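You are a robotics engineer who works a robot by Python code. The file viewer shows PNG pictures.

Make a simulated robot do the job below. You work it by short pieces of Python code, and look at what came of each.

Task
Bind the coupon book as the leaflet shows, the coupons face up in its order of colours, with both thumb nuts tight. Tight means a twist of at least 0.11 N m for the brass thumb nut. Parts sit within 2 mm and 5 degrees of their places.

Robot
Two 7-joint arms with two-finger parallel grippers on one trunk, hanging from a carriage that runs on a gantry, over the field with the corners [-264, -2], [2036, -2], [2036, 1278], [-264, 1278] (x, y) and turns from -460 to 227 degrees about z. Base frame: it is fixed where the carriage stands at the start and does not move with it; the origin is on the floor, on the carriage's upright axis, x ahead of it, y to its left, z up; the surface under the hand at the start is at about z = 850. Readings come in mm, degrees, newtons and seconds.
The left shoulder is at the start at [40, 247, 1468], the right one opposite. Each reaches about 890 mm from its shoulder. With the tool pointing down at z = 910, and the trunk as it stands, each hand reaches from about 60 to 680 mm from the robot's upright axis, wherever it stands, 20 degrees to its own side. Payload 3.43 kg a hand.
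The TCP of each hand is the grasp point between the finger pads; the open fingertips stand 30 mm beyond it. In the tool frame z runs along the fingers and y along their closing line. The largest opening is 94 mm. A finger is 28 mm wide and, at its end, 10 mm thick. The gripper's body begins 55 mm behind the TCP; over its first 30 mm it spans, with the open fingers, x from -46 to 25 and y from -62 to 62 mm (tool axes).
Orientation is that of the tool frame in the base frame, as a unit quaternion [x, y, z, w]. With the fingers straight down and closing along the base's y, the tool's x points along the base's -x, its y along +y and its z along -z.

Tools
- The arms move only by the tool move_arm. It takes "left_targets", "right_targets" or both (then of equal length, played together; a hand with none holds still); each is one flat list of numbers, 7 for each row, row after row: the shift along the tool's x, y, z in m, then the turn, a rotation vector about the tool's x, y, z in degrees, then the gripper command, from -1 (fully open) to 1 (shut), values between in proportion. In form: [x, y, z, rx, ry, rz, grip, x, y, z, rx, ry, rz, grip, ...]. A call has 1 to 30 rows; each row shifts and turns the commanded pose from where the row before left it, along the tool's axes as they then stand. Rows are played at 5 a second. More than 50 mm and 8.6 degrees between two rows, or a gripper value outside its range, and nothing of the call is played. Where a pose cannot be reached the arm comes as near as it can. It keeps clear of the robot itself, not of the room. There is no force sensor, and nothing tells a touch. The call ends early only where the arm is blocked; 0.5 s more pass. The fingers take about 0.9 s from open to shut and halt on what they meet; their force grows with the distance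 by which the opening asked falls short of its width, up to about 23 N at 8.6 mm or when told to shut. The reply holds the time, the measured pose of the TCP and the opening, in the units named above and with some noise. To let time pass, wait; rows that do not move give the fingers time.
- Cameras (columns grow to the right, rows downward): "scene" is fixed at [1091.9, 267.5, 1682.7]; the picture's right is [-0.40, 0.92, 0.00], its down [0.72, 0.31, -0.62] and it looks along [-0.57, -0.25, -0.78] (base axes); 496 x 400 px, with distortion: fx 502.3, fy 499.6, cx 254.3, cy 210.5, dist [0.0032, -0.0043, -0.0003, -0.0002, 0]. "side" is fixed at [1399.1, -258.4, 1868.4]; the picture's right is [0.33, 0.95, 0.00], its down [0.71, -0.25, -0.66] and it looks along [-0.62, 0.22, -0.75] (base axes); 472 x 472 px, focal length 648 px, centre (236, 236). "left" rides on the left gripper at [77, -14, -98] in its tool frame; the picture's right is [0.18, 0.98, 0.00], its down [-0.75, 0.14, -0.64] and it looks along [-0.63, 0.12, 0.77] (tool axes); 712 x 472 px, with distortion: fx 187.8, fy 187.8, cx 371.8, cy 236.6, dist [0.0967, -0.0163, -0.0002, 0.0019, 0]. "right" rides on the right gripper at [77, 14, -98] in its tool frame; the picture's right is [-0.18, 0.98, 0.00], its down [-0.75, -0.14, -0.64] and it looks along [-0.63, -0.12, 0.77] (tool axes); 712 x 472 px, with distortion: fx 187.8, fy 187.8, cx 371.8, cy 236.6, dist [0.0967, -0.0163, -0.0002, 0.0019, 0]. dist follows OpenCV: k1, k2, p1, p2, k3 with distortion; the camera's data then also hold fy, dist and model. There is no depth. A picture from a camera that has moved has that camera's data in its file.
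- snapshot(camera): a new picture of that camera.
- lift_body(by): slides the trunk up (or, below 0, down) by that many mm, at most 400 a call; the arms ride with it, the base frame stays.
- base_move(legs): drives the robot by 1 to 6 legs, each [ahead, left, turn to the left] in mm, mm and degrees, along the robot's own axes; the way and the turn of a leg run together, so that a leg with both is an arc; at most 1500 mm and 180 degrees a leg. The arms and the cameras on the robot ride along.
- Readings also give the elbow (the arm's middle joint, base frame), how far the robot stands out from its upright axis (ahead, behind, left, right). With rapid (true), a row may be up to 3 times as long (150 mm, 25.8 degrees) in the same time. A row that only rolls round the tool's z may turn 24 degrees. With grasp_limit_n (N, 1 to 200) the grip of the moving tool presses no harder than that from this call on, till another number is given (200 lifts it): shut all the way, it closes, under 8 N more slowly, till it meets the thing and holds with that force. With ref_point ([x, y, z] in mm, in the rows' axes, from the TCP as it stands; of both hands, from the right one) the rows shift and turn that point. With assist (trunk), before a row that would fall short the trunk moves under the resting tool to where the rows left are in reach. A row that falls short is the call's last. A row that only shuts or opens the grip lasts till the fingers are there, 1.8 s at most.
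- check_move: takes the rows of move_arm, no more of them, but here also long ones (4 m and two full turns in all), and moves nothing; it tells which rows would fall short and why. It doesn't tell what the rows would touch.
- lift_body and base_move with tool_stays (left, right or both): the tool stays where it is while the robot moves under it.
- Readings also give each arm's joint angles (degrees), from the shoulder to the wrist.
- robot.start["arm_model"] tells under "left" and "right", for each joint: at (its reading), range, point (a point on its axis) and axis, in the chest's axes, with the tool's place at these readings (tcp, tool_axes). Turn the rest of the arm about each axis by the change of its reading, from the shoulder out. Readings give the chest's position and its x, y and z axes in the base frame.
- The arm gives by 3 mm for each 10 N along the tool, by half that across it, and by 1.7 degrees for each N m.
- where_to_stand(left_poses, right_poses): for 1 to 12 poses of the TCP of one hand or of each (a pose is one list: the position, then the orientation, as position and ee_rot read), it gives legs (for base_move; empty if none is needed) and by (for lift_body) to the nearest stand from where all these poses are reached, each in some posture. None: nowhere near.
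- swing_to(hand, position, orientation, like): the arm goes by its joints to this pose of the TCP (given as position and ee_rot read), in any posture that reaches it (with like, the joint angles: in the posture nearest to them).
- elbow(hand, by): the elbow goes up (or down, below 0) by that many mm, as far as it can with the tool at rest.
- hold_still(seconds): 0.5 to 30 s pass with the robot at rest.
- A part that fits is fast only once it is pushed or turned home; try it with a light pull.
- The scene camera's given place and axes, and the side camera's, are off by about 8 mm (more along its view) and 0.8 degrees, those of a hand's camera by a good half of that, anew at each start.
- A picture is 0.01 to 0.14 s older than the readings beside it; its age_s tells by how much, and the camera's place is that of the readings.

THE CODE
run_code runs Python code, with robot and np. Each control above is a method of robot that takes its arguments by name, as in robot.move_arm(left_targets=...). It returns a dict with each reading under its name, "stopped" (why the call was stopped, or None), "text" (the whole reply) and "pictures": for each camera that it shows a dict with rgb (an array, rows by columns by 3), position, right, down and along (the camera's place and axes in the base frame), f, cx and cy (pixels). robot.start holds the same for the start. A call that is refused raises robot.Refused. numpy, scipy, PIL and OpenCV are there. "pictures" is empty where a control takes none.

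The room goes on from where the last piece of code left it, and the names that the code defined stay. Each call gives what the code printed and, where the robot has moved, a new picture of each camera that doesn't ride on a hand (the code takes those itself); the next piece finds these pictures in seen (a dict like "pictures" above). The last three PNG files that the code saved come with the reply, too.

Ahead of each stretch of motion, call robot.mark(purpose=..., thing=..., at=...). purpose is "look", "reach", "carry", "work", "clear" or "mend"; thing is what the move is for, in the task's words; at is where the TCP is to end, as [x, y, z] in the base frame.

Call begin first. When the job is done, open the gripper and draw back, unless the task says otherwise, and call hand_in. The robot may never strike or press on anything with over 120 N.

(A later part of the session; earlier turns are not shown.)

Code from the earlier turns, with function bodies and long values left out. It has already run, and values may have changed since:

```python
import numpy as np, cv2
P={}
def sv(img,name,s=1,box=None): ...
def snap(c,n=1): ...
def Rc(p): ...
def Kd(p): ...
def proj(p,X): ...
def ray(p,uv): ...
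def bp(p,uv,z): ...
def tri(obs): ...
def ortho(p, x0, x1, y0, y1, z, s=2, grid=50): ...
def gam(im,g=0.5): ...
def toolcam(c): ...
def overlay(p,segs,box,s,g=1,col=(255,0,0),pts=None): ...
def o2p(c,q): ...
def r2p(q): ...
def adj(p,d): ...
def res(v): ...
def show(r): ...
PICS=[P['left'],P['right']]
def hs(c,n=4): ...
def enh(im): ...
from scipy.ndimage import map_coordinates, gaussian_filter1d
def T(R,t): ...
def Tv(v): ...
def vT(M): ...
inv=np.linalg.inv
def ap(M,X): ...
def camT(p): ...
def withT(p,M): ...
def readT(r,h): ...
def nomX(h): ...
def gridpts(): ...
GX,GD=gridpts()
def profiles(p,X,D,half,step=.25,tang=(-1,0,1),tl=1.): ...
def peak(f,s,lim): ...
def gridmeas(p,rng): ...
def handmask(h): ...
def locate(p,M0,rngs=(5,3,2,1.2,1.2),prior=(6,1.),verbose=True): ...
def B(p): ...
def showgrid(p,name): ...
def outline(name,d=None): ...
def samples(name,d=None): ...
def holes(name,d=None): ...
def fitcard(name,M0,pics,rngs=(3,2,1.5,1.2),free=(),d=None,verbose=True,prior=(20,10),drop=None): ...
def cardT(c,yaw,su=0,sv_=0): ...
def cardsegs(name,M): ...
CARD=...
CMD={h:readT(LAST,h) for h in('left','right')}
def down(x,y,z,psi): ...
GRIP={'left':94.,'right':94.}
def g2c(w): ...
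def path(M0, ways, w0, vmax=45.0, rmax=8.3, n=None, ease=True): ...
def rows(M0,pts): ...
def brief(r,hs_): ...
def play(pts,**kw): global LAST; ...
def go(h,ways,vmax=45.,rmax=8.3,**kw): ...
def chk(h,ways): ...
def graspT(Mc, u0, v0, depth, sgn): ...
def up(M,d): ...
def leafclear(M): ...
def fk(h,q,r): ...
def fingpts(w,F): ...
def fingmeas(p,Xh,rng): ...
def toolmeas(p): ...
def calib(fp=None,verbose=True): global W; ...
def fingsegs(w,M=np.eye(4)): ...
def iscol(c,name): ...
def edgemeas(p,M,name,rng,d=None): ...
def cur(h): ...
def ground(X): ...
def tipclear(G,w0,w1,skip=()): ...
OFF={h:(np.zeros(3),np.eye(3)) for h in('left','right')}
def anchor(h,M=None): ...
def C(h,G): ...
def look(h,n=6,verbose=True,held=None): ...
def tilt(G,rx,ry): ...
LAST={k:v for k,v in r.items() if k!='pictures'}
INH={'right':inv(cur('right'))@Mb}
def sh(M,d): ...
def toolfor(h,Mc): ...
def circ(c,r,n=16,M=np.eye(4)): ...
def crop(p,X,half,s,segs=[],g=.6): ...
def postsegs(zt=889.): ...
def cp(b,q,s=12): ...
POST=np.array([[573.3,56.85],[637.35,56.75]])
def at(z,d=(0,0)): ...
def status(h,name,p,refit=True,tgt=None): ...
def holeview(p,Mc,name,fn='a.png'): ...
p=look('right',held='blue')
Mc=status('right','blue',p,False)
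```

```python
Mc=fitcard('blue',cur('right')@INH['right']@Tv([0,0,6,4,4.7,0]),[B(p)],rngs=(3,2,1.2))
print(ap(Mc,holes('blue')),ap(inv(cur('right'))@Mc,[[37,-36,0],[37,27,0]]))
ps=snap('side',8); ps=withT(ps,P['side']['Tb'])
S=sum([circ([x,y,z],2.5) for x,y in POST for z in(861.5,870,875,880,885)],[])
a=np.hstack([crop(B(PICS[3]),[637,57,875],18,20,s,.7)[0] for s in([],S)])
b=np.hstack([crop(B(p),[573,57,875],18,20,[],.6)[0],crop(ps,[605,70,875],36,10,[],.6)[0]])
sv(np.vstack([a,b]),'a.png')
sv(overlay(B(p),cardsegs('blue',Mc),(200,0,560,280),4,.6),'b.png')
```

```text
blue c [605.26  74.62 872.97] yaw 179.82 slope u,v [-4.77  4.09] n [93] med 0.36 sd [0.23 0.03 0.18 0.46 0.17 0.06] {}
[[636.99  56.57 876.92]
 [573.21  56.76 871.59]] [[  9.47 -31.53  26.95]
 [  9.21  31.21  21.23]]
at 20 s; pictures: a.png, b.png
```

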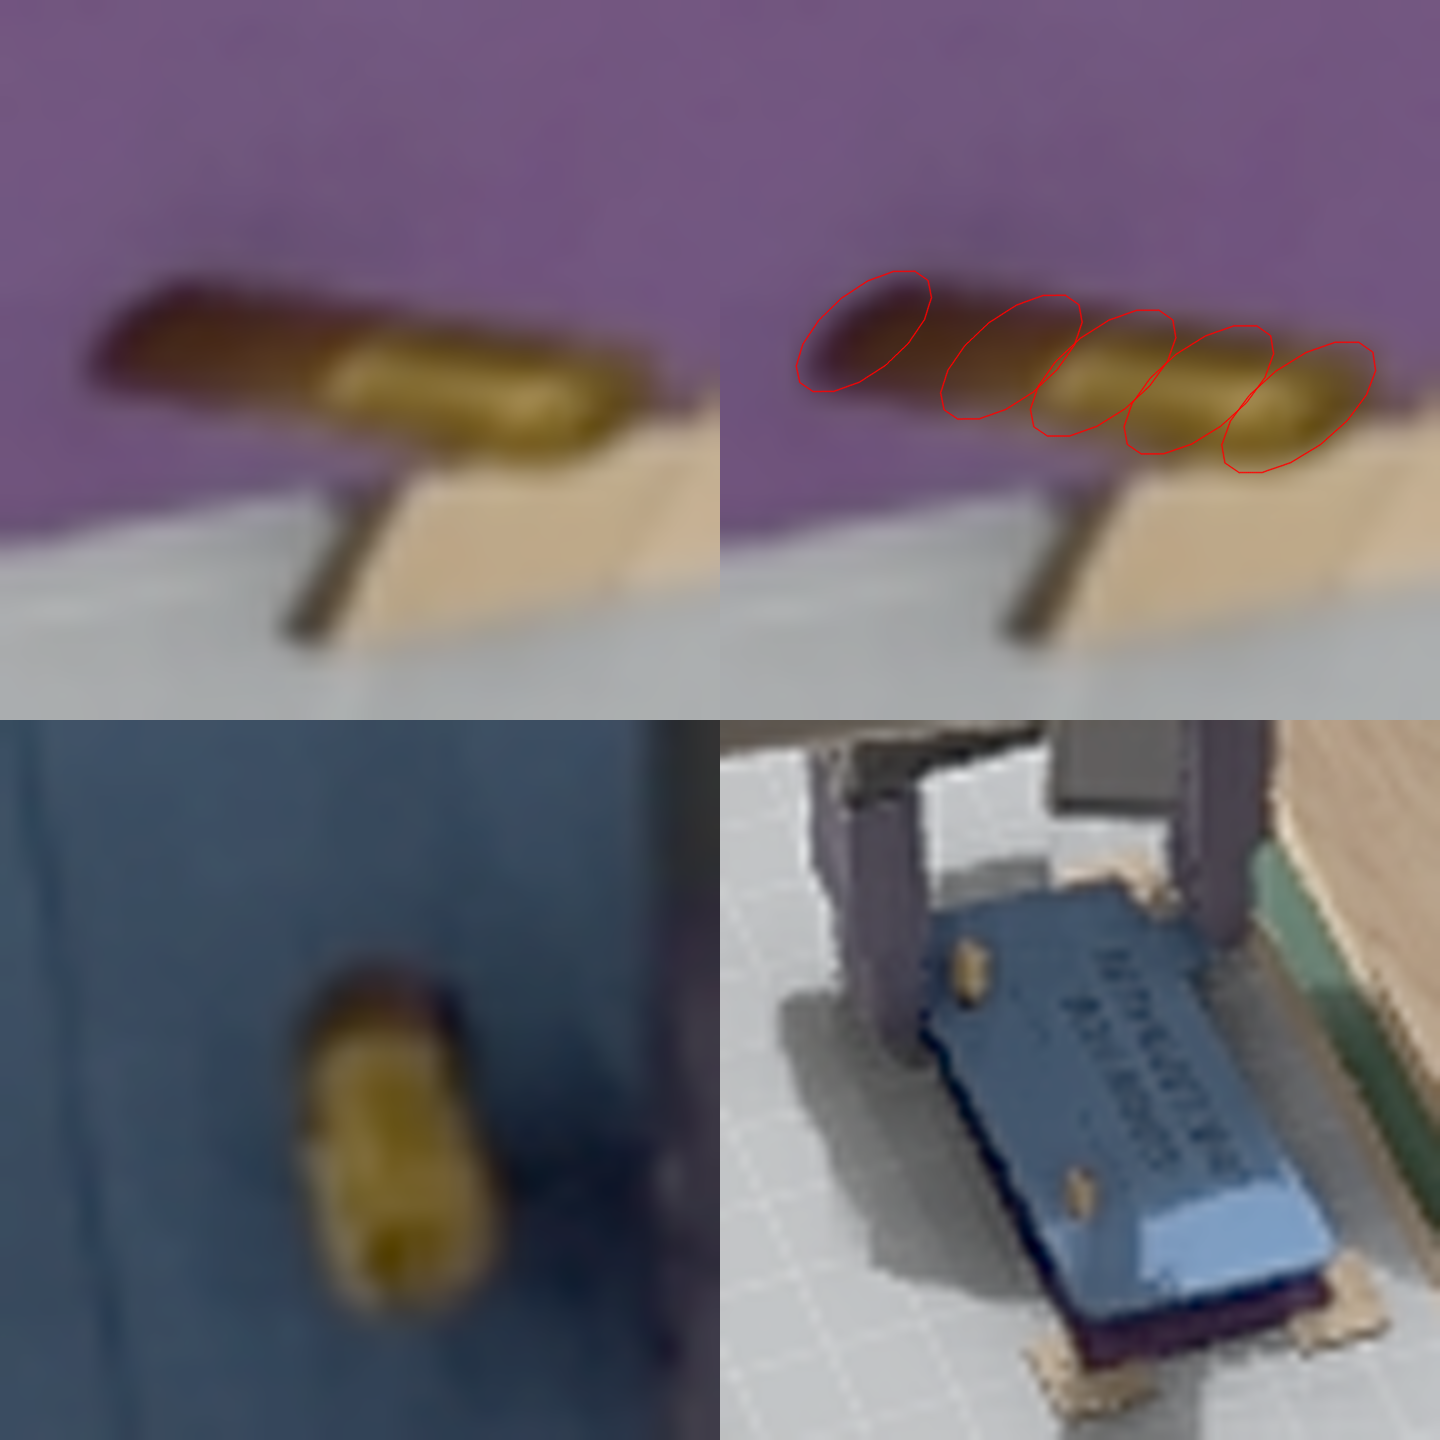

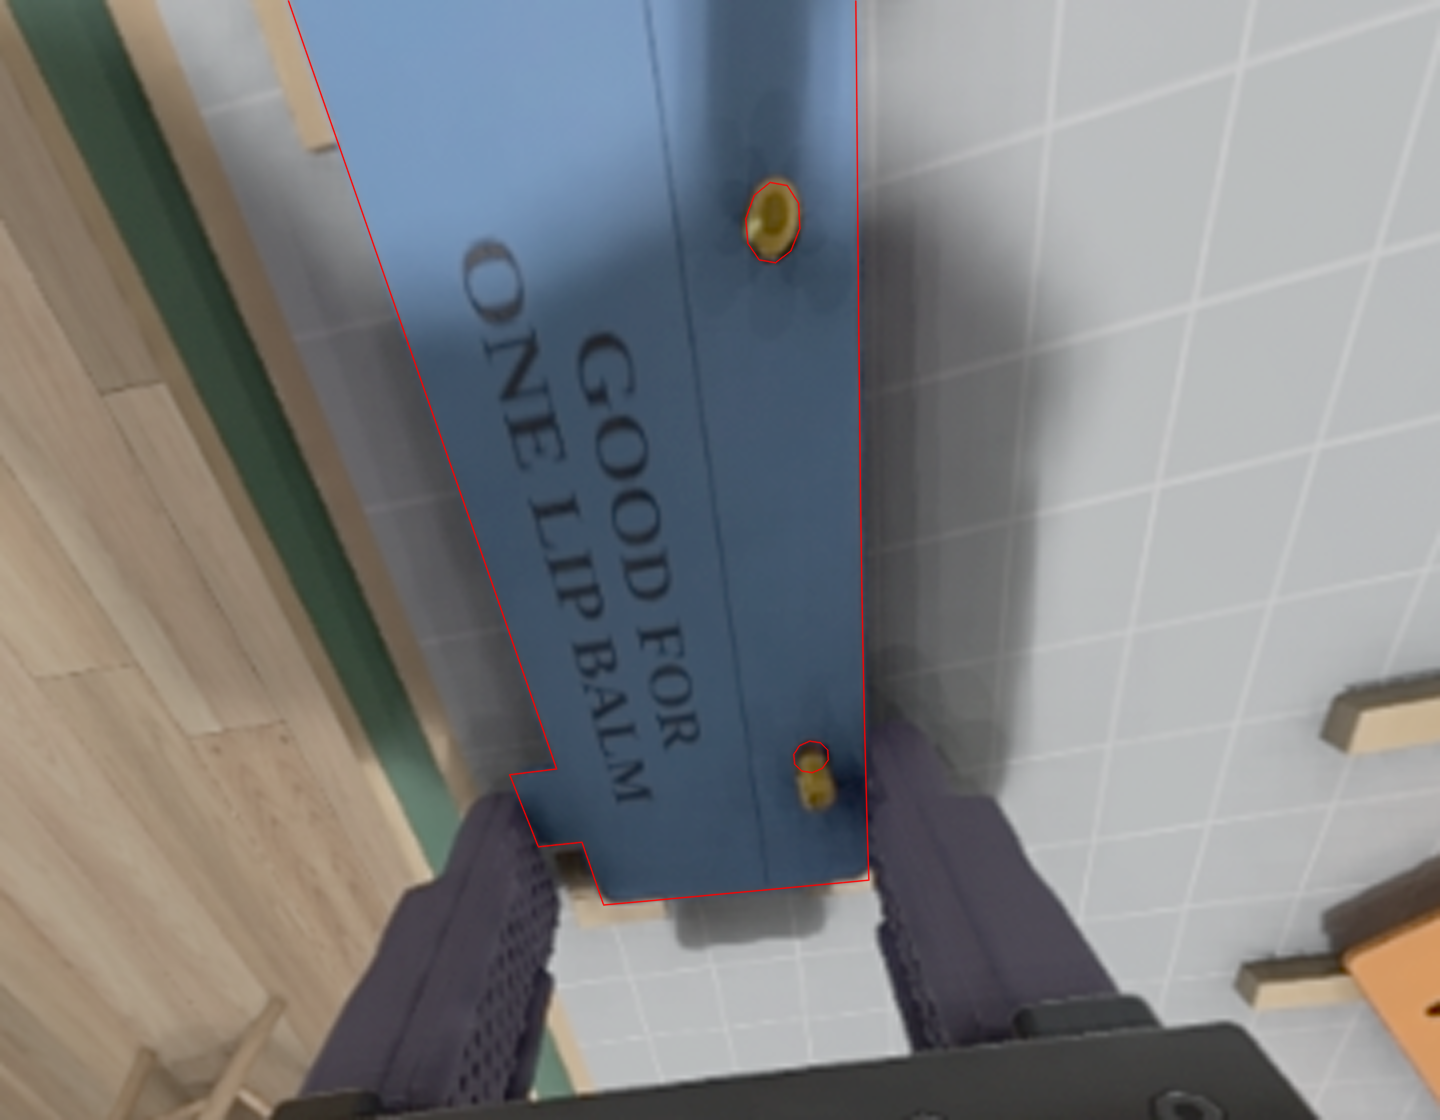

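```python
INH['right']=inv(cur('right'))@Mc
def cardon(z1,z2,sv_,d=(0,0)):
    # z1: hole at low x, z2: hole at high x
    M=cardT([0,0,0],179.92,np.degrees(np.arcsin((z1-z2)/64)),sv_); M[:3,3]=np.r_[POST.mean(0)+d,(z1+z2)/2]-M[:3,:3]@[0,18,0]; return M
robot.mark(purpose='mend',thing='blue coupon',at=toolfor('right',cardon(871.2,872.5,4))[:3,3].tolist())
w=[(C('right',toolfor('right',cardon(a,b,4.1,(.1,0)))),0) for a,b in((871.6,877),(871.5,875.6),(871.4,874.2),(871.2,872.6))]
r=play({'right':w})
p=look('right',held='blue'); status('right','blue',p,False);Mc=status('right','blue',p)
```

```text
right pos [560.9, 77.8, 892.7] err(tool) [ 1.77  0.92 -0.38 -0.04  0.29  0.11] w 62.2 q [-3.2, 1.5, -43.7, 91.0, 58.0, -88.9, 77.8]
t 21.5 stopped None chest [610.3, 397.4, 1467.4] []
n 278 med px 0.081 shift [-0.39 -0.9  -0.25] [ 0.42 -0.32 -0.04] sd [0.06 0.09 0.07 0.03 0.02 0.02]
off [ 1.15 -0.4   0.62] [-0.01 -0.18 -0.13]
holes-posts [[0.67, -0.32], [0.59, -0.53]] z [870.43 872.34] slope [-1.71  3.92]
slip [-0.   -0.1   0.82  2.27  0.1   0.01]
holes-posts [[0.64, -0.12], [0.56, -0.3]] z [871.89 873.91] slope [-1.81  6.19]
at 22 s; pictures: scene, side
```

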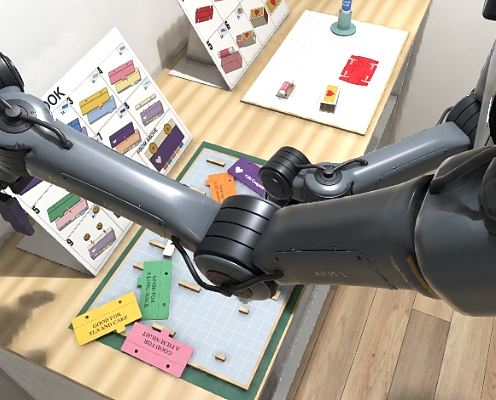

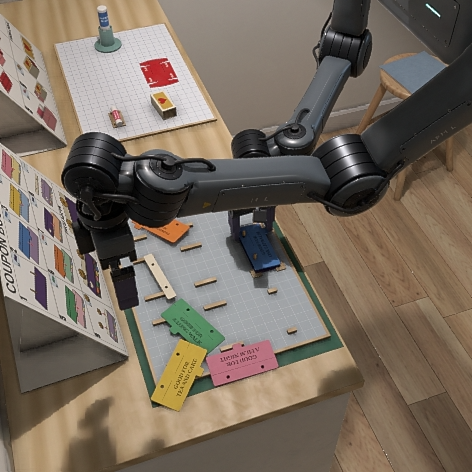

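```python
robot.mark(purpose='clear',thing='blue coupon',at=sh(CMD['right'],[0,0,20])[:3,3].tolist())
M=CMD['right']
r=play({'right':[(M,72),(sh(M,[0,0,8]),74),(sh(M,[0,0,20]),74)]})
p=look('right',held='none')
Mc=fitcard('blue',at(863),[B(p)],rngs=(4,3,2,1.2)); print(ap(Mc,holes('blue')))
sv(overlay(B(p),cardsegs('blue',at(862.7)),(200,0,560,280),4,.6),'b.png')
```

```text
right pos [562.1, 79.5, 911.6] err(tool) [ 2.99 -0.76  0.73 -0.27 -0.16  0.12] w 73.9 q [-0.1, 5.7, -49.8, 94.5, 60.9, -94.0, 81.0]
t 23.7 stopped None chest [610.2, 397.5, 1467.5] []
n 355 med px 0.084 shift [ 1.46  2.01 -0.66] [-0.36  0.34  0.23] sd [0.06 0.1  0.07 0.03 0.02 0.01]
off [1.86 0.98 0.45] [-0.34  0.25 -0.08]
blue c [605.93  74.48 863.91] yaw 179.84 slope u,v [-0.61  0.48] n [100] med 0.49 sd [0.22 0.04 0.15 0.4  0.25 0.05] {}
[[637.88  56.4  864.4 ]
 [573.89  56.57 863.72]]
at 24 s; pictures: scene, side, b.png
```

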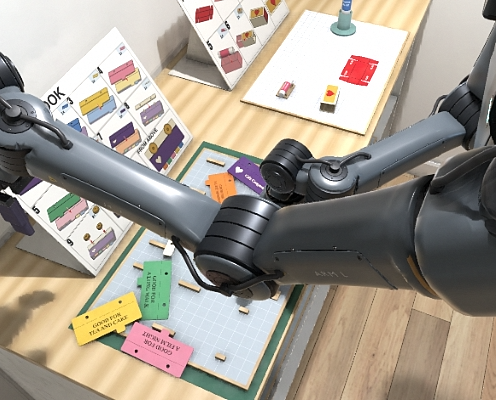

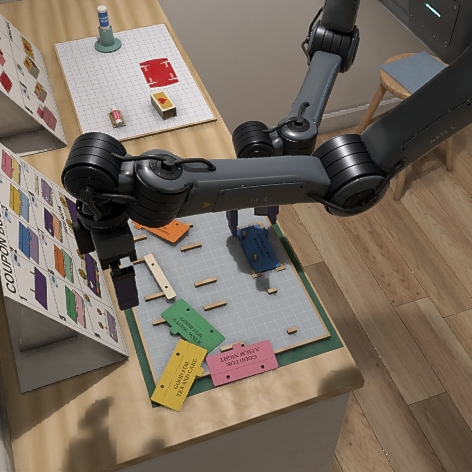

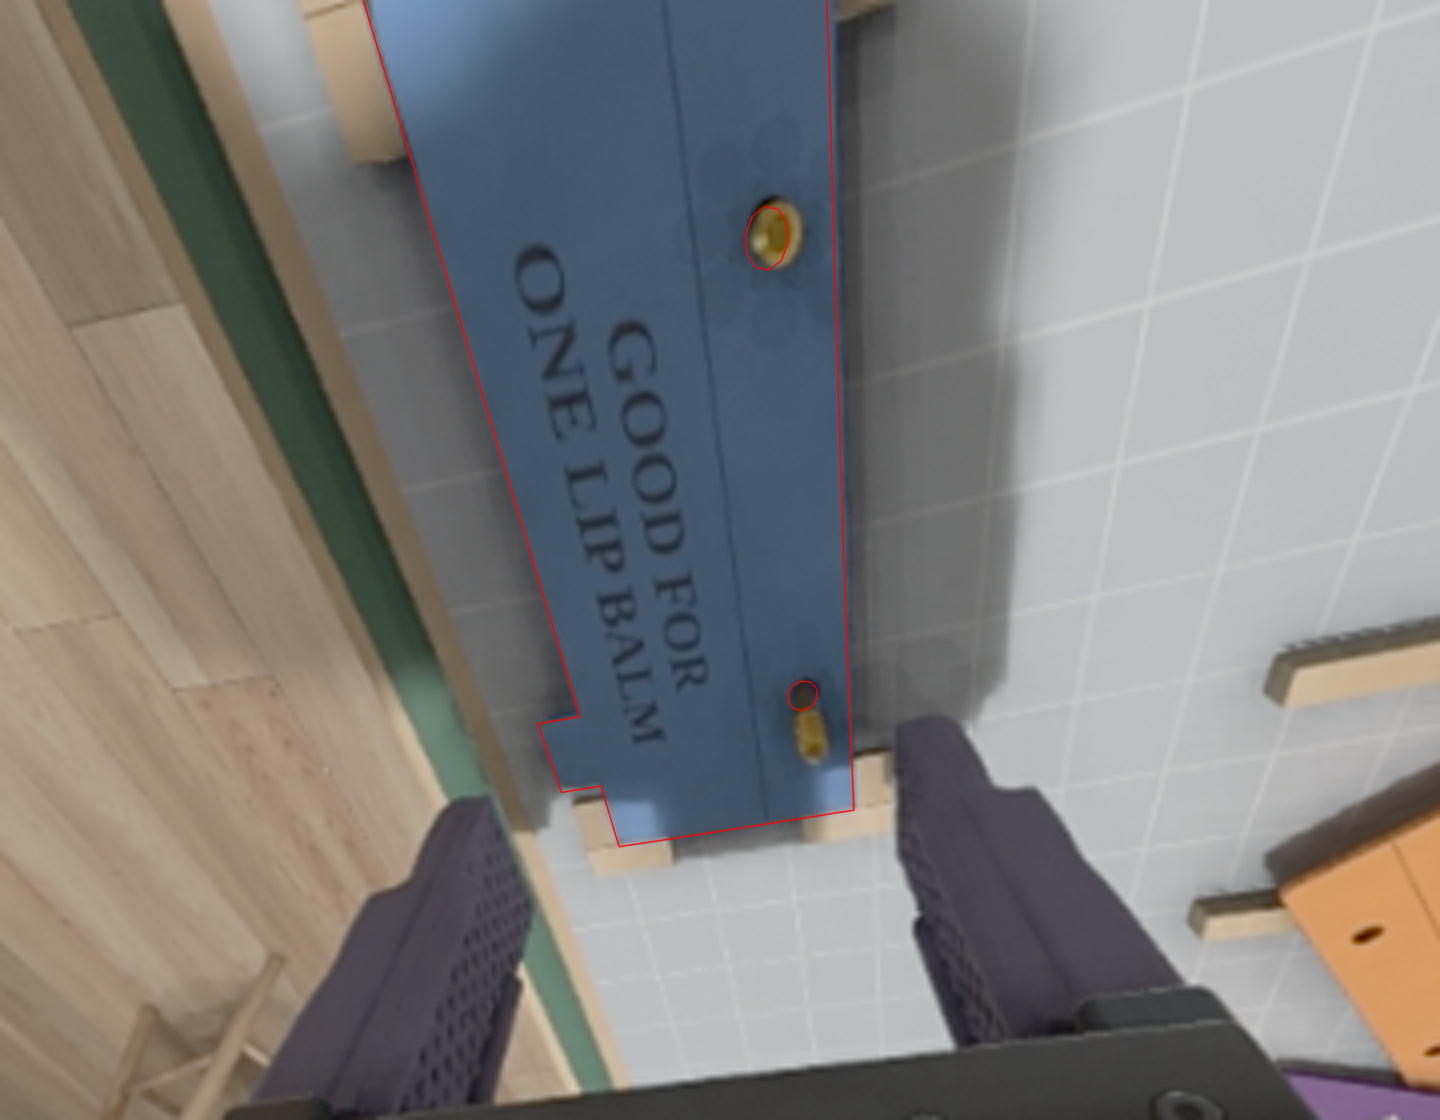

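```python
CARD0=dict(CARD); CARD['blue']=at(862.8)
for u0 in(-10,-13,-16): print(u0,tipclear(graspT(CARD['yellow'],u0,0,3.7,1),62,54,('yellow',)))
G=graspT(CARD['yellow'],-13,0,3.7,1); print(G[:3,3],leafclear(G))
OFF['left']=(np.array([-.9,.3,1.25]),np.eye(3))
def arrive(G,d0,ds=(45,22,9,3,0)): return [up(G,d0+d) for d in ds]
WR=down(385,-50,985,34.6)
chk('left',[(C('left',up(G,57)),64),(C('left',G),64),(down(700,0,930,160),64),(down(618,75,890,180),64)])
robot.mark(purpose='reach',thing='yellow coupon',at=G[:3,3].tolist())
L=path(CMD['left'],[(C('left',M),64) for M in arrive(G,12)],GRIP['left'])
Rr=path(CMD['right'],[(sh(CMD['right'],[-5,-2,35]),74),(WR,74)],GRIP['right'],n=len(L)-2)
print(len(L),len(Rr),min(leafclear(M) for M,w in L))
r=play({'left':L,'right':Rr})
pr=look('right'); p=look('left'); print('vs target',vT(inv(up(G,12))@cur('left')))
sv(overlay(B(p),cardsegs('yellow',CARD['yellow'])+fingsegs(LAST['left_grip_width'],cur('left')),(200,0,560,290),4,.7),'b.png')
sv(overlay(B(pr),cardsegs('purple',CARD['purple'])+cardsegs('orange',CARD['orange']),(160,0,620,290),3,.7),'a.png')
```

```text
-10 [(np.float64(2.1), 'ground'), (np.float64(-0.9), 'ground')]
-13 [(np.float64(1.7), 'ground'), (np.float64(0.7), 'ground')]
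-16 [(np.float64(1.2), 'ground'), (np.float64(0.3), 'ground')]
[ 845.48 -165.75  887.61] 20.59898435790032
left hand would fall short: row 4 (row 4: the arm would meet the other arm; short by 63.0 mm and 11.0 degrees; the last pose is in reach with the trunk moved by -300.0 mm; with assist the robot looks for a place from which the rows are in reach)
10 8 25.463149731638467
left pos [849.5, -166.5, 896.6] err(tool) [-1.08  0.36  1.35 -0.16 -0.35 -0.07] w 64.3 q [28.0, -4.6, 12.8, 51.9, -5.8, -80.6, 42.9]
right pos [389.1, -49.0, 985.3] err(tool) [ 3.94  1.51 -0.3  -0.08 -0.14 -0.2 ] w 73.9 q [5.3, 8.9, -17.5, 98.2, 43.6, -104.4, 31.4]
t 26.0 stopped None chest [610.2, 397.5, 1467.5] []
n 244 med px 0.077 shift [2.34 0.18 1.95] [ 0.06 -0.07 -0.3 ] sd [0.19 0.28 0.22 0.09 0.03 0.03]
off [4.23 1.37 2.32] [-0.1   0.29  0.11]
n 55 med px 0.048 shift [ 0.74  0.06 -1.25] [-0.33 -0.07 -0.11] sd [0.44 0.61 0.54 0.3  0.12 0.1 ]
off [ 0.31 -0.08  0.37] [-0.27 -0.22  0.09]
vs target [-1.27  0.63  0.63  0.07 -0.35 -0.04]
at 26 s; pictures: scene, side, b.png, a.png
```

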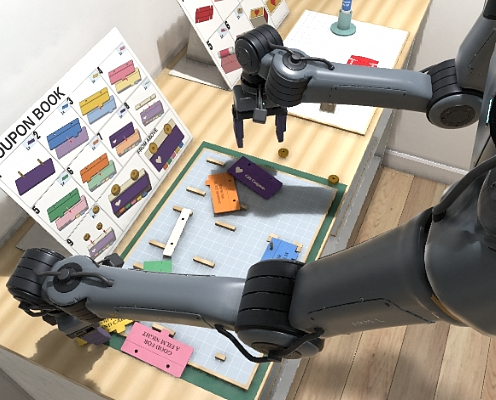

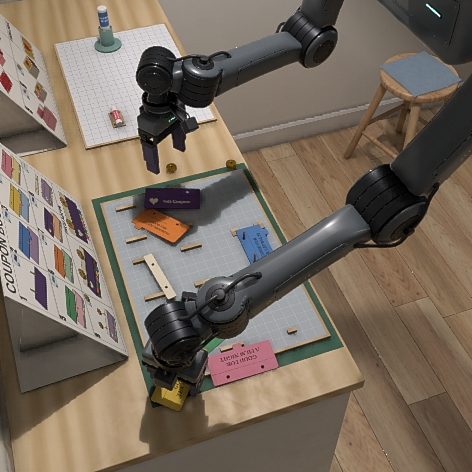

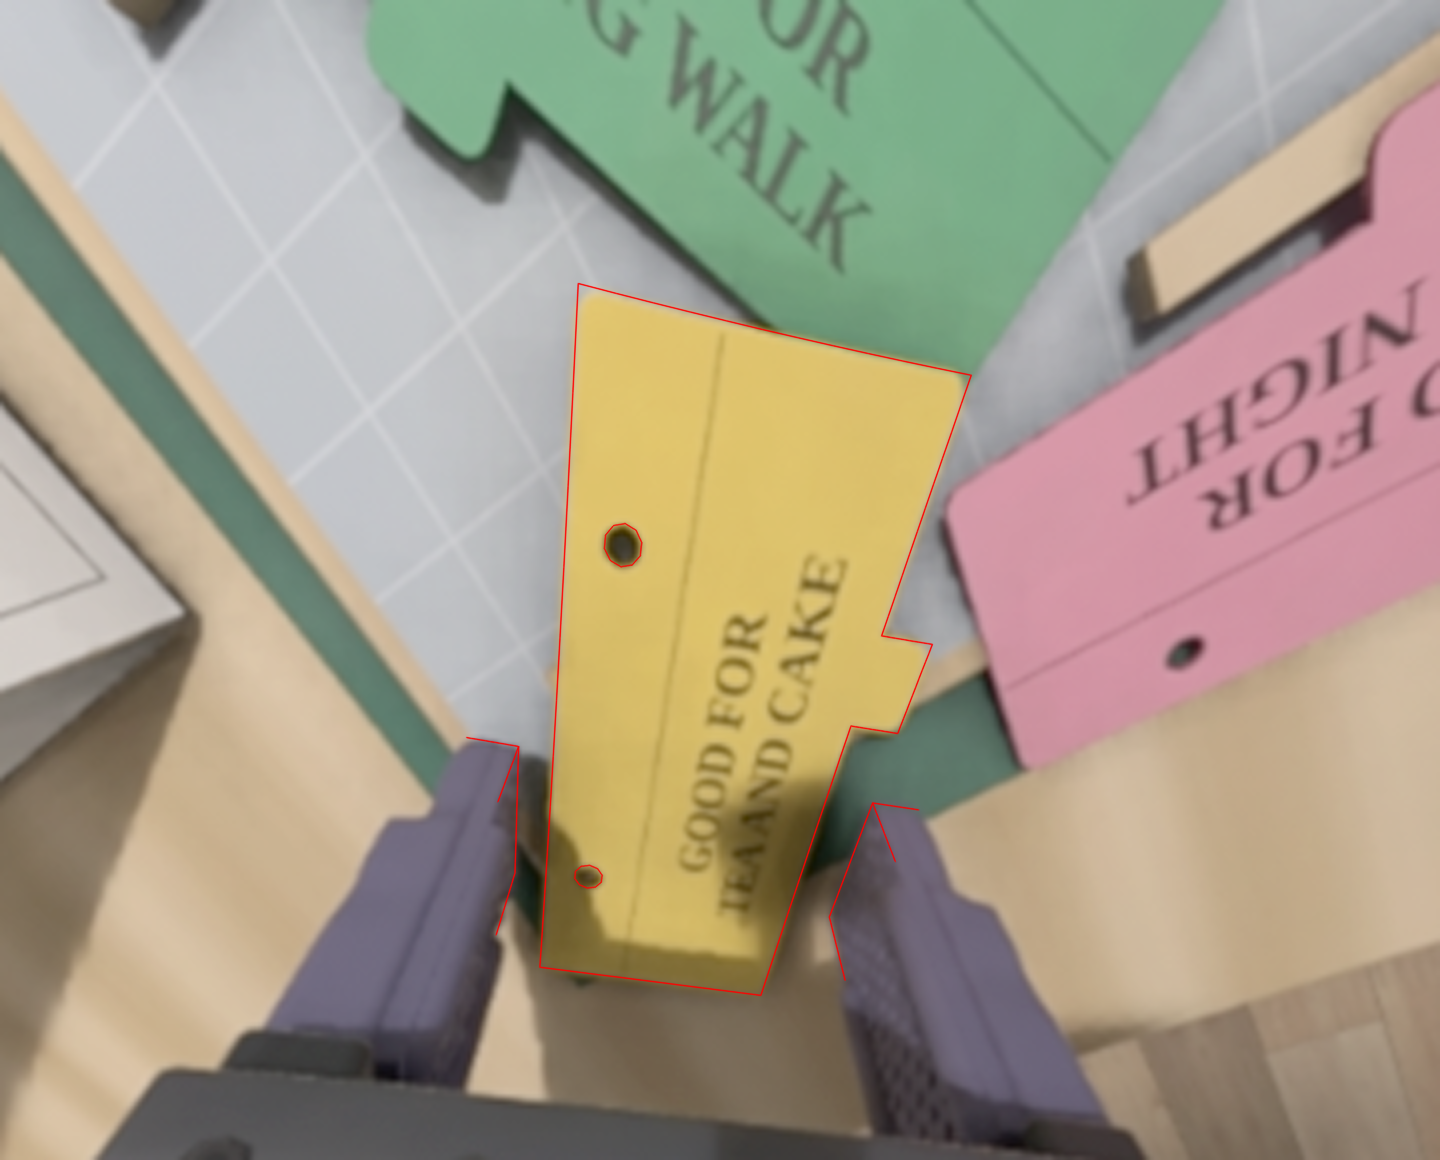

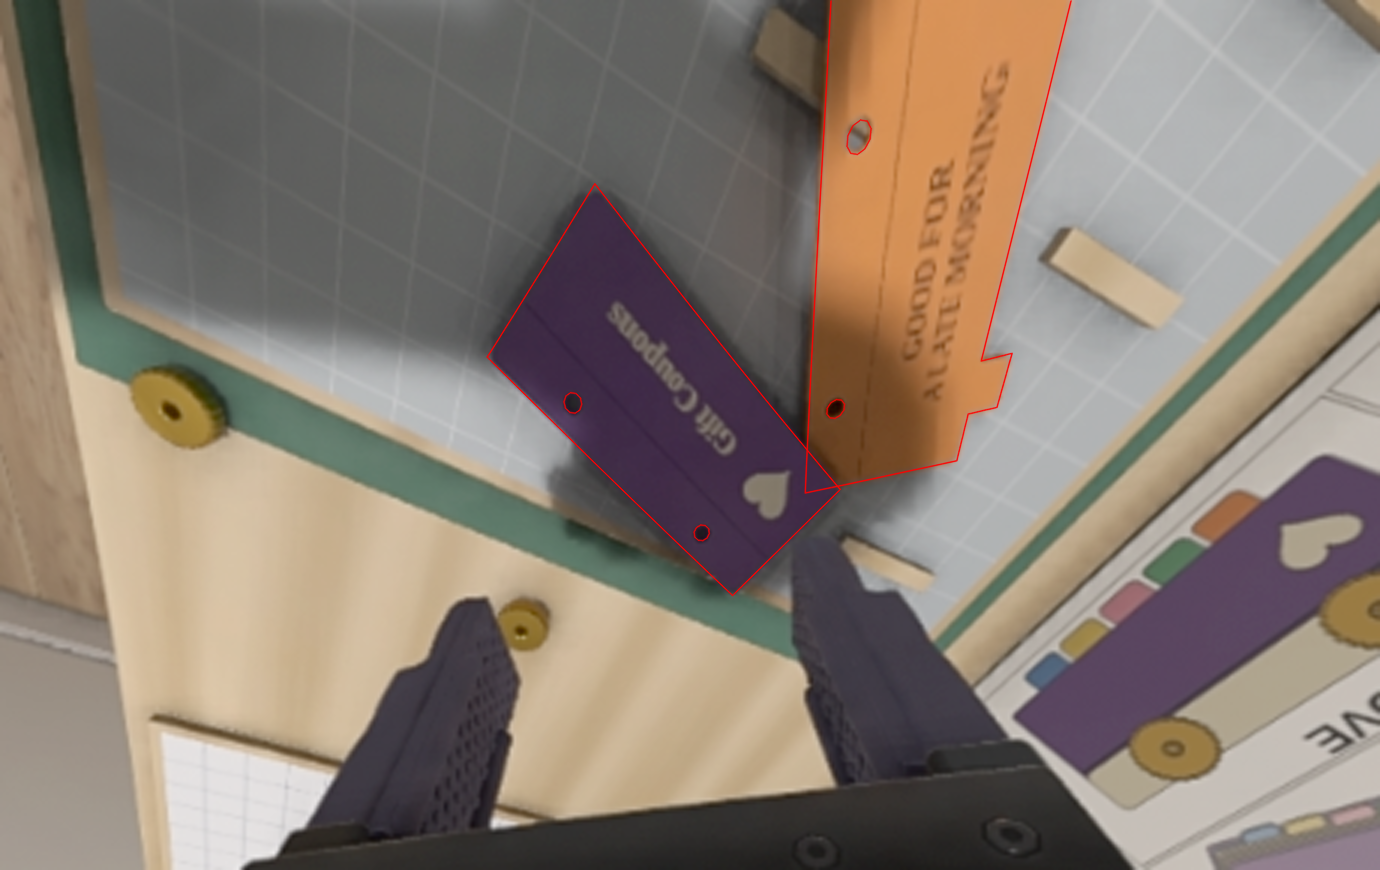

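```python
def gridmeas(p,rng):
    uv,n,s,pr,ok,sc=profiles(p,GX,GD,rng+9)
    pr=np.clip(pr,0,255)
    side=np.cross(GD,[0,0,1]); sp=np.abs(((proj(p,GX+side)-uv)*n).sum(1))*20
    g=np.log(pr.mean(2)+8); a=np.arange(len(g)); sig=np.where(sp>45,1.8,np.where(sp>26,1.35,1.0)); f=np.zeros_like(g)
    for q in(1.,1.35,1.8): m=sig==q; f[m]=-gaussian_filter1d(g[m],q/.25,axis=1,order=2,mode='nearest')*16*q*q
    o,v,i,good=peak(f,s,np.minimum(rng,sp*.45)); k=(sig*12).astype(int)
    A=pr[a,np.clip(i-k,0,len(s)-1)];Bq=pr[a,np.clip(i+k,0,len(s)-1)];M=pr[a,i]
    def grey(c): return (c.max(1)-c.min(1)<.17*c.max(1)+2)&(c[:,2]>c[:,0]*.93-1)&(c.mean(1)>38)
    H,Wd=p['rgb'].shape[:2]; ok=(uv[:,0]>6)&(uv[:,0]<Wd-7)&(uv[:,1]>6)&(uv[:,1]<H-7)
    ok&=good&grey(A)&grey(Bq)&(np.abs(np.log((A.mean(1)+8)/(Bq.mean(1)+8)))<.05)&(v>.006)&(v<.1)&(sp>6)&(M.mean(1)>np.maximum(A.mean(1),Bq.mean(1))+1)
    if 'mask' in p: ok&=p['mask'][np.clip(uv[:,1],0,p['mask'].shape[0]-1).astype(int),np.clip(uv[:,0],0,p['mask'].shape[1]-1).astype(int)]
    return GX[ok],(uv+n*o[:,None])[ok],n[ok]
for q in PICS: locate(q,q['Tb'],rngs=(2,1.2,1.2),verbose=q is p or q is pr)
showgrid(p,'a.png')
ms=calib([q for q in PICS if not q.get('held')]); anchor('left'); anchor('right')
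print('vs target',vT(inv(up(G,12))@cur('left')))
ALL=[B(P['scene']),B(P['side'])]+[B(q) for q in PICS[:5]]+[B(pr),B(p)]
for k in('yellow','pink','green','orange','purple'): CARD[k]=fitcard(k,CARD[k],ALL,rngs=(1.5,1.2))
fitcard('yellow',CARD['yellow'],[B(p)],rngs=(1.5,1.2))
```

```text
n 249 med px 0.075 shift [-0.08  0.02 -0.01] [0.02 0.01 0.01] sd [0.18 0.27 0.22 0.08 0.03 0.03]
n 50 med px 0.05 shift [-0.    0.04  0.01] [-0.01 -0.01 -0.  ] sd [0.43 0.65 0.55 0.31 0.12 0.1 ]
left [ 77.02 -14.07 -97.55] [ 0.19 -0.16  0.59 -0.32  0.17  0.47] sd [0.21 0.08 0.33 0.09 0.1  0.07]
right [  75.24   13.02 -100.08] [-1.36 -1.6  -1.87  0.25  0.21  0.15] sd [0.2  0.06 0.34 0.03 0.03 0.05]
W [-0.7   0.15  0.44 -0.03] [0.22 0.23 0.4  0.05] {'a': np.float64(13.79268556104671), 'dl': np.float64(0.9870269542100614)} [0.06 0.11] med 0.3269776152046658
right [-0.24 -0.46  0.03] [-0.07 -0.08 -0.1 ]
right [-0.28  0.48  0.03] [0.11 0.09 0.02]
right [-0.11 -0.32 -0.49] [ 0.03  0.   -0.04]
right [ 0.21  0.03 -0.24] [ 0.01 -0.04 -0.01]
right [-0.01 -0.39  0.81] [-0.06  0.03 -0.01]
right [ 0.43 -0.07 -0.24] [0.04 0.   0.04]
right [-0.84 -0.17 -0.71] [-0.18  0.07 -0.09]
left [-0.4  -0.03 -0.68] [-0.21  0.03 -0.  ]
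off [ 0.48 -0.28 -0.16] [-0.27 -0.25  0.09]
off [3.9  1.22 1.8 ] [-0.03  0.23  0.08]
vs target [-1.6   0.66  1.11  0.04 -0.37 -0.04]
yellow c [ 830.92 -157.11  863.72] yaw 137.6 slope u,v [8.42 7.64] n [130, 130, 131, 0, 130, 131, 85, 0, 130] med 0.57 sd [0.02 0.02 0.04 0.1  0.04 0.03] {}
pink c [843.71 -45.31 860.25] yaw -91.29 slope u,v [  0.3  -14.37] n [131, 131, 39, 0, 45, 23, 70, 0, 94] med 0.85 sd [0.04 0.04 0.06 0.13 0.06 0.05] {}
green c [ 744.47 -106.31  864.54] yaw 25.89 slope u,v [-4.85  0.09] n [112, 111, 115, 0, 63, 122, 119, 0, 36] med 0.72 sd [0.03 0.02 0.04 0.11 0.05 0.06] {}
orange c [477.01 -95.73 865.01] yaw 34.59 slope u,v [5.94 0.58] n [124, 127, 5, 44, 0, 60, 119, 93, 0] med 0.57 sd [0.05 0.03 0.05 0.11 0.06 0.05] {}
purple c [413.82 -50.23 867.3 ] yaw 71.46 slope u,v [-3.12  8.54] n [123, 127, 0, 80, 0, 130, 50, 130, 0] med 0.87 sd [0.04 0.03 0.05 0.15 0.07 0.04] {}
yellow c [ 831.04 -157.06  863.91] yaw 137.65 slope u,v [8.58 7.97] n [131] med 0.41 sd [0.03 0.04 0.1  0.33 0.1  0.04] {}
at 26 s; pictures: a.png
```

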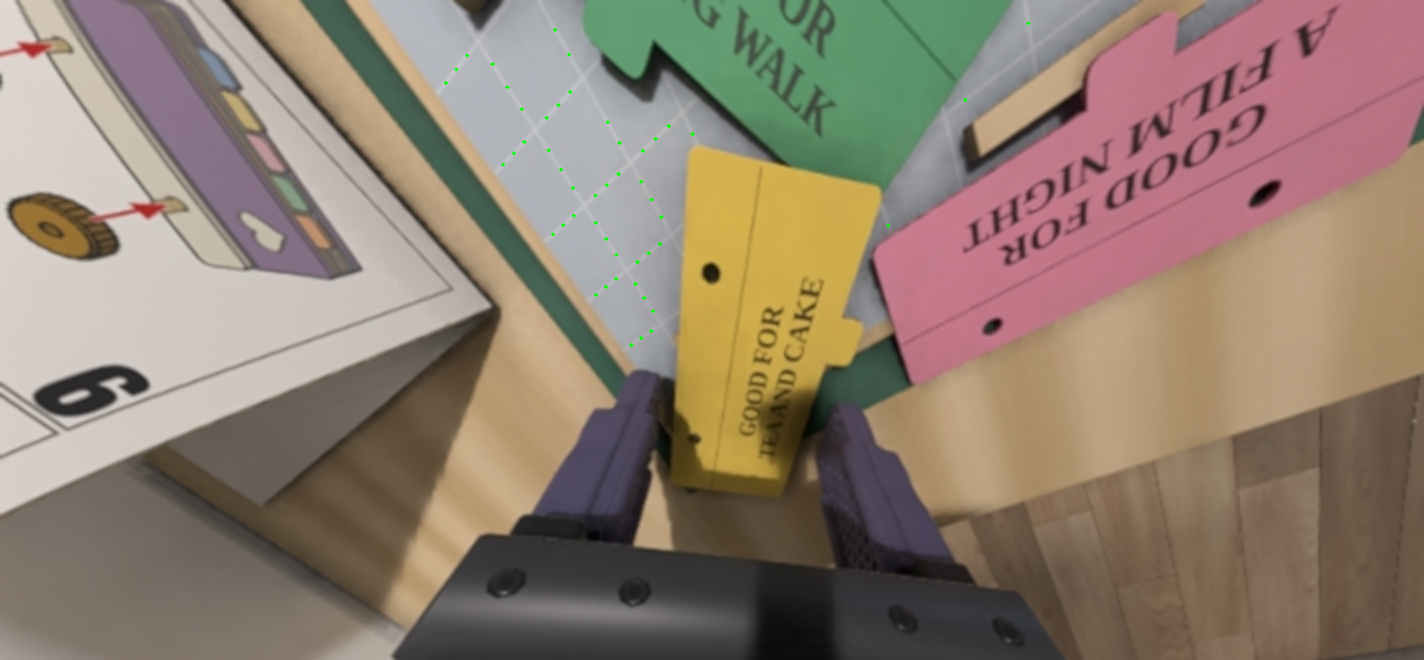

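```python
def grip_report(h,name,p,G,u0,va,vb):
    Mc=fitcard(name,CARD[name],[B(p)],rngs=(2,1.2),verbose=False); I=inv(cur(h))@Mc
    print('vs target',vT(inv(G)@cur(h)),'card moved',vT(inv(CARD[name])@Mc)); print('edges in tool',ap(I,[[u0,va,0],[u0,vb,0]]).round(2).tolist()); return Mc,I
G=graspT(CARD['yellow'],-13,0,3.7,1)
r=go('left',[(C('left',up(G,5)),62),(C('left',up(G,1.5)),62),(C('left',G),62)])
p=look('left'); Mc,I=grip_report('left','yellow',p,G,-13,-27,27)
```

```text
left pos [845.4, -166.2, 887.1] err(tool) [-0.78 -0.29  0.59  0.16  0.01  0.05] w 62.4 q [28.8, -4.6, 13.5, 48.9, -5.8, -78.8, 42.5]
t 27.2 stopped None chest [610.3, 397.5, 1467.5] []
n 49 med px 0.062 shift [ 1.25 -0.43  0.78] [ 0.47  0.   -0.07] sd [0.41 0.6  0.53 0.32 0.11 0.1 ]
off [ 0.94 -0.29  0.13] [-0.05  0.17  0.11]
vs target [-0.3   0.26 -0.37  0.12  0.45 -0.06] card moved [-0.05 -0.01  0.19  0.17 -0.3   0.03]
edges in tool [[0.03, 26.82, 26.57], [0.05, -27.18, 26.53]]
at 27 s; pictures: scene, side
```

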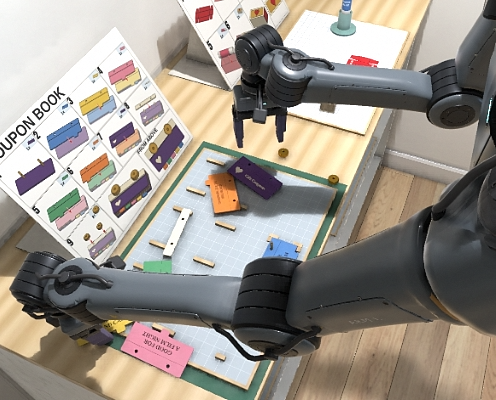

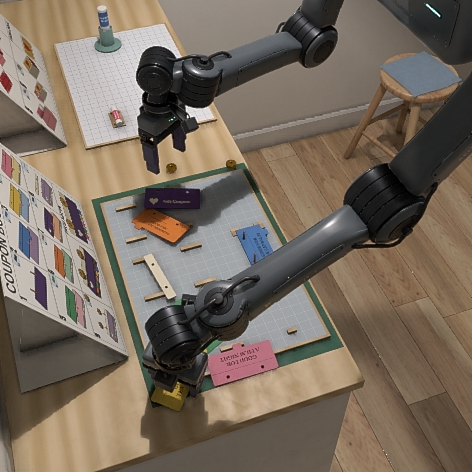

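```python
def close(h,name,force=10):
    r=play({h:[(CMD[h],0)]},grasp_limit_n=force); p=look(h,held=name)
    Mc=fitcard(name,CARD[name],[B(p)],rngs=(3,2,1.2)); INH[h]=inv(cur(h))@Mc; print('in hand',vT(INH[h])); return r[h+'_grip_width']
def carry(h,name,first,zh=894.,side=(0,-35),off=(0,0,.8)):
    M0=CMD[h]; ways=[(sh(M0,d),0) for d in first]
    OFF[h]=(np.array(off,float),np.eye(3)); s=np.array(side,float)
    ways+=[(C(h,toolfor(h,at(z,s*k))),0) for z,k in((zh+14,1),(zh+8,.45),(zh+4,.15),(zh+1.5,.03),(zh,0))]
    a=path(M0,ways,0); W_=9 if name=='strip' else 27
    X=np.array([[u,v,-3] for u in np.linspace(-60,60,7) for v in(-W_-9,0,W_)])
    low=min([q[2] for M,w in a for q in ap(M@INH[h],X) if min(np.linalg.norm(POST-q[:2],axis=1))<25]); print('rows',len(a),'lowest near posts',round(low,1),'leaflet',round(min(leafclear(M) for M,w in a)))
    assert low>889
    r=play({h:a}); p=look(h,held=name); return p
robot.mark(purpose='reach',thing='yellow coupon',at=G[:3,3].tolist())
w=close('left','yellow')
assert 51<w<55
robot.mark(purpose='carry',thing='yellow coupon',at=toolfor('left',at(865))[:3,3].tolist())
p=carry('left','yellow',[[1,0,8],[0,6,35]],side=(25,-25))
Mc=status('left','yellow',p); holeview(p,Mc,'yellow'); sv(overlay(B(p),cardsegs('yellow',Mc),(200,0,560,290),4,.7),'b.png')
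```

```text
left pos [845.5, -166.1, 887.0] err(tool) [-0.8  -0.14  0.66  0.16  0.01  0.05] w 53.6 q [28.8, -4.6, 13.5, 48.9, -5.8, -78.8, 42.5]
t 28.4 stopped None chest [610.3, 397.5, 1467.5] []
n 50 med px 0.068 shift [ 0.    0.16 -0.06] [-0.04 -0.02 -0.01] sd [0.41 0.58 0.51 0.31 0.11 0.1 ]
off [ 0.98 -0.2   0.11] [-0.09  0.15  0.11]
yellow c [ 831.14 -156.84  863.92] yaw 137.84 slope u,v [8.7  7.52] n [128] med 0.37 sd [0.02 0.04 0.1  0.32 0.08 0.04] {}
in hand [ 13.14   0.04  26.52 179.78  -0.35   0.26]
rows 13 lowest near posts 890.2 leaflet 25
left pos [619.4, 76.1, 917.3] err(tool) [-0.86  1.32  2.37  0.24  0.06  0.16] w 53.4 q [-0.1, 1.9, -49.4, 93.2, 34.7, -91.7, 102.5]
t 31.4 stopped None chest [610.2, 397.5, 1467.5] []
n 387 med px 0.076 shift [ 0.88  1.75 -1.84] [-0.23 -0.24 -0.12] sd [0.06 0.07 0.07 0.02 0.02 0.02]
off [ 1.35  1.3  -0.73] [-0.22 -0.27 -0.06]
slip [-0.18  0.05 -0.21  0.17  0.05 -0.09]
holes-posts [[1.61, 1.23], [1.56, 1.09]] z [892.14 892.5 ] slope [-0.32  0.39]
at 31 s; pictures: scene, side, a.png, b.png
```

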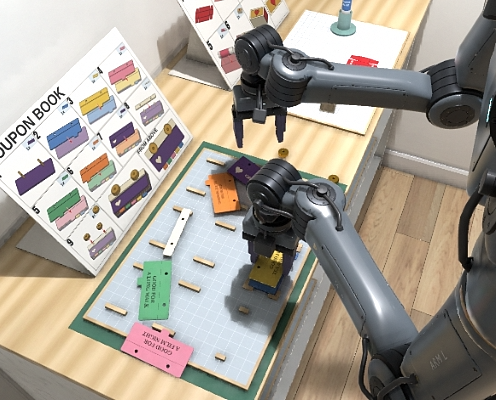

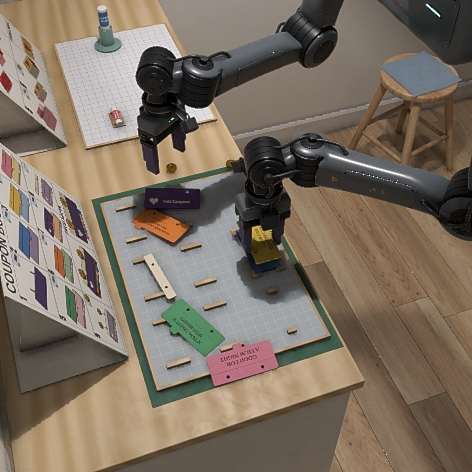

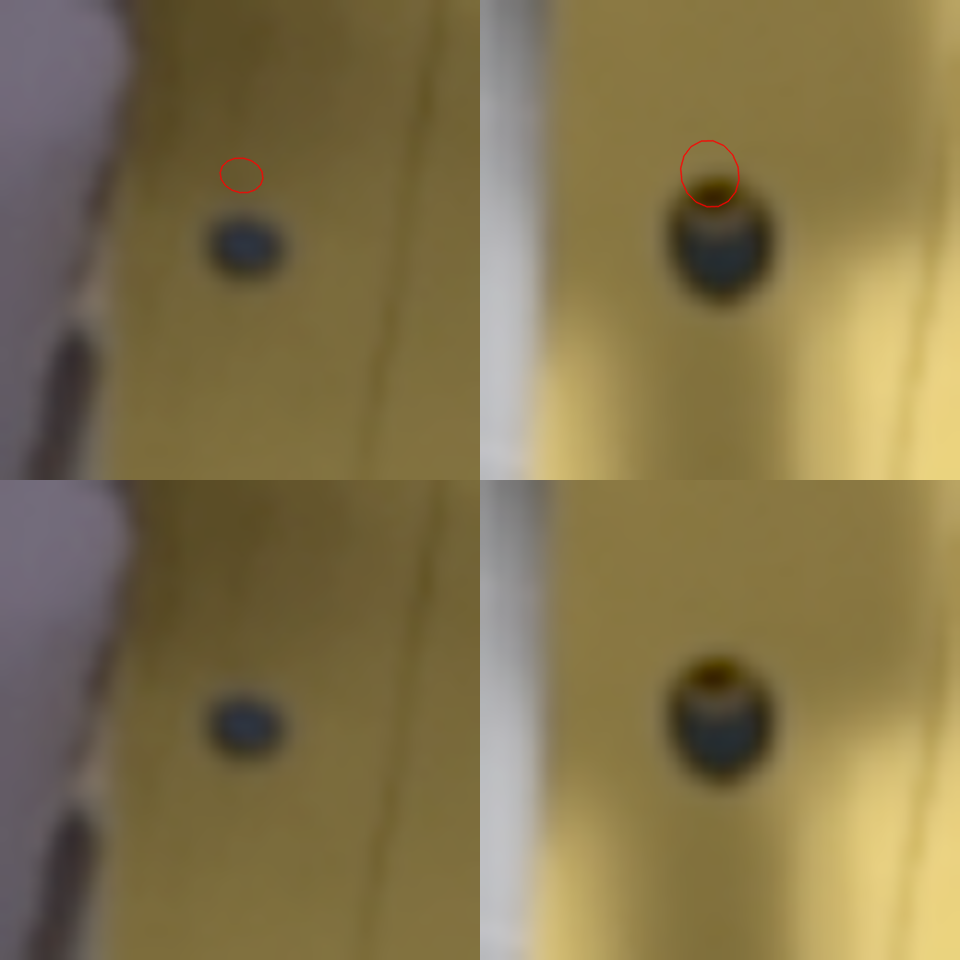

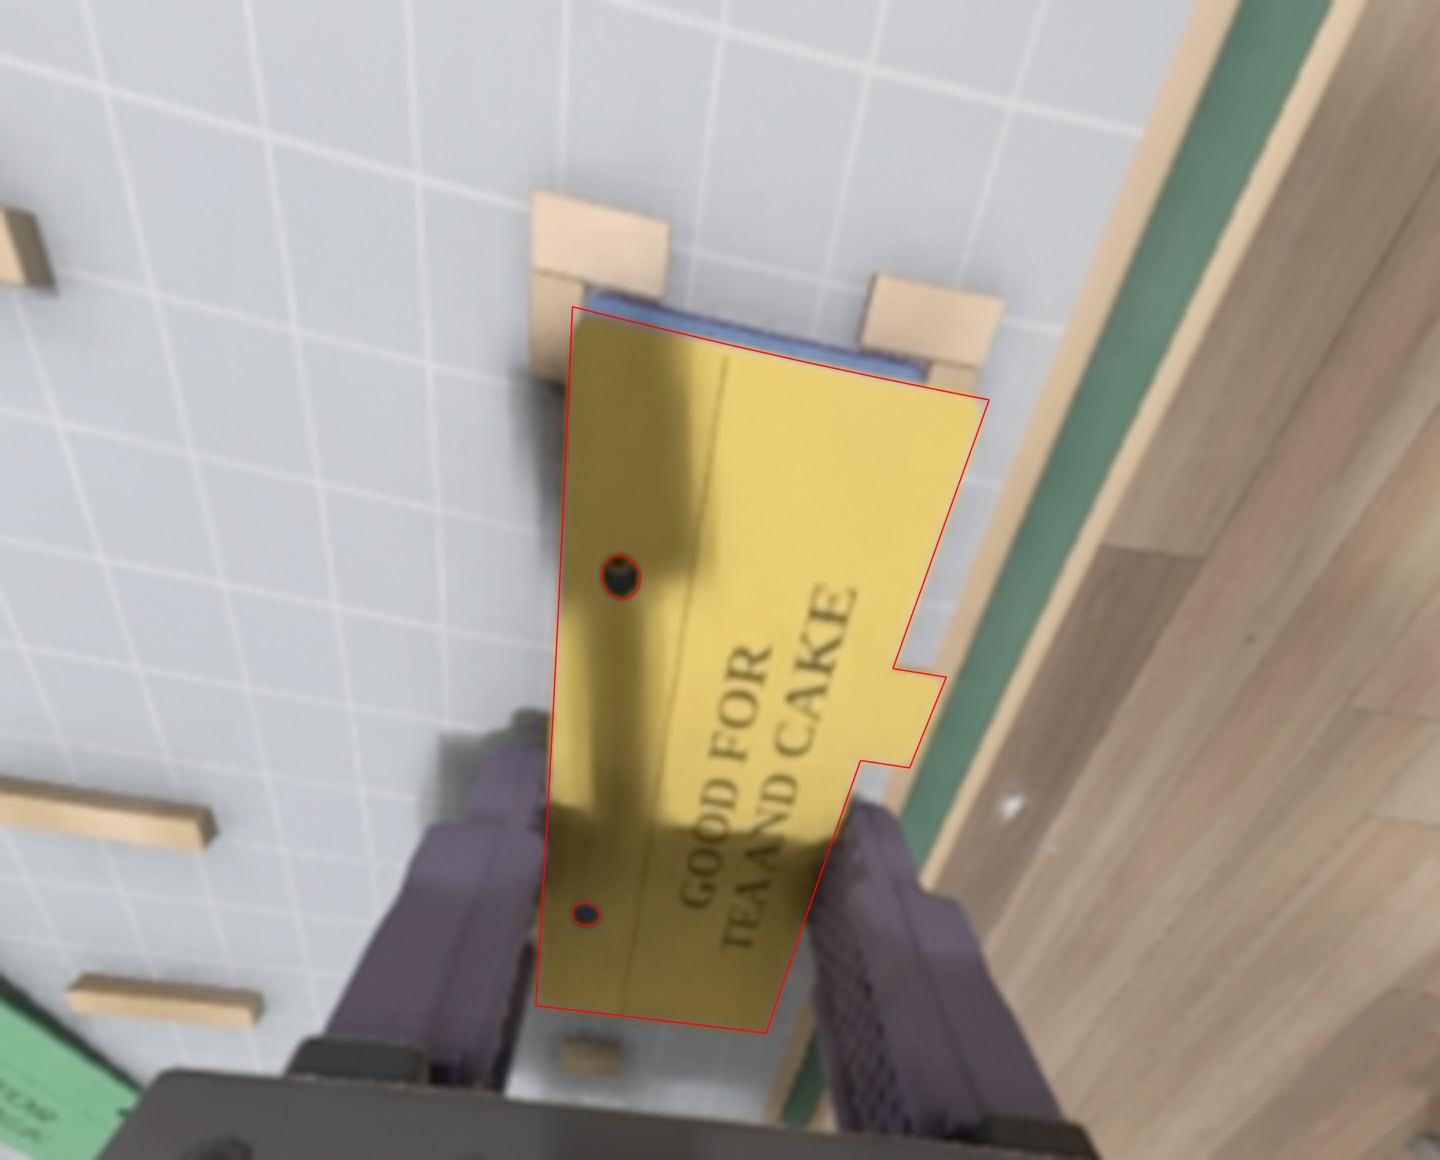

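```python
INH['left']=inv(cur('left'))@Mc
def herr(h,name):
    hl=ap(cur(h)@INH[h],holes(name)); hl=hl[np.argsort(hl[:,0])]; return hl[:,:2]-POST,hl[:,2]
def step(h,name,z,n=2,d=(0,0),refit=False):
    tgt=C(h,toolfor(h,at(z,d))); M0=CMD[h]; pts=[]
    for i in range(1,n+1):
        M=tgt.copy(); M[2,3]=M0[2,3]+(tgt[2,3]-M0[2,3])*i/n; pts.append((M,0))
    play({h:pts}); p=look(h,held=name,verbose=False); status(h,name,p,False)
    if refit: status(h,name,p)
    return p,np.linalg.norm(herr(h,name)[0],axis=1).max()
p,e=step('left','yellow',889.3,2)
if e<.9: p,e=step('left','yellow',879.6,4,refit=True)
holeview(p,cur('left')@INH['left'],'yellow')
```

```text
left pos [619.4, 73.4, 915.4] err(tool) [-2.37 -0.08  1.29  0.06 -0.26  0.3 ] w 53.4 q [-0.1, 0.9, -48.3, 92.1, 34.2, -91.4, 101.8]
t 32.2 stopped None chest [610.2, 397.5, 1467.5] []
off [ 1.05  0.01 -0.84] [-0.15 -0.38 -0.2 ]
holes-posts [[-0.29, -1.15], [-0.34, -1.3]] z [889.09 889.21] slope [-0.11 -0.07]
at 32 s; pictures: scene, side, a.png
```

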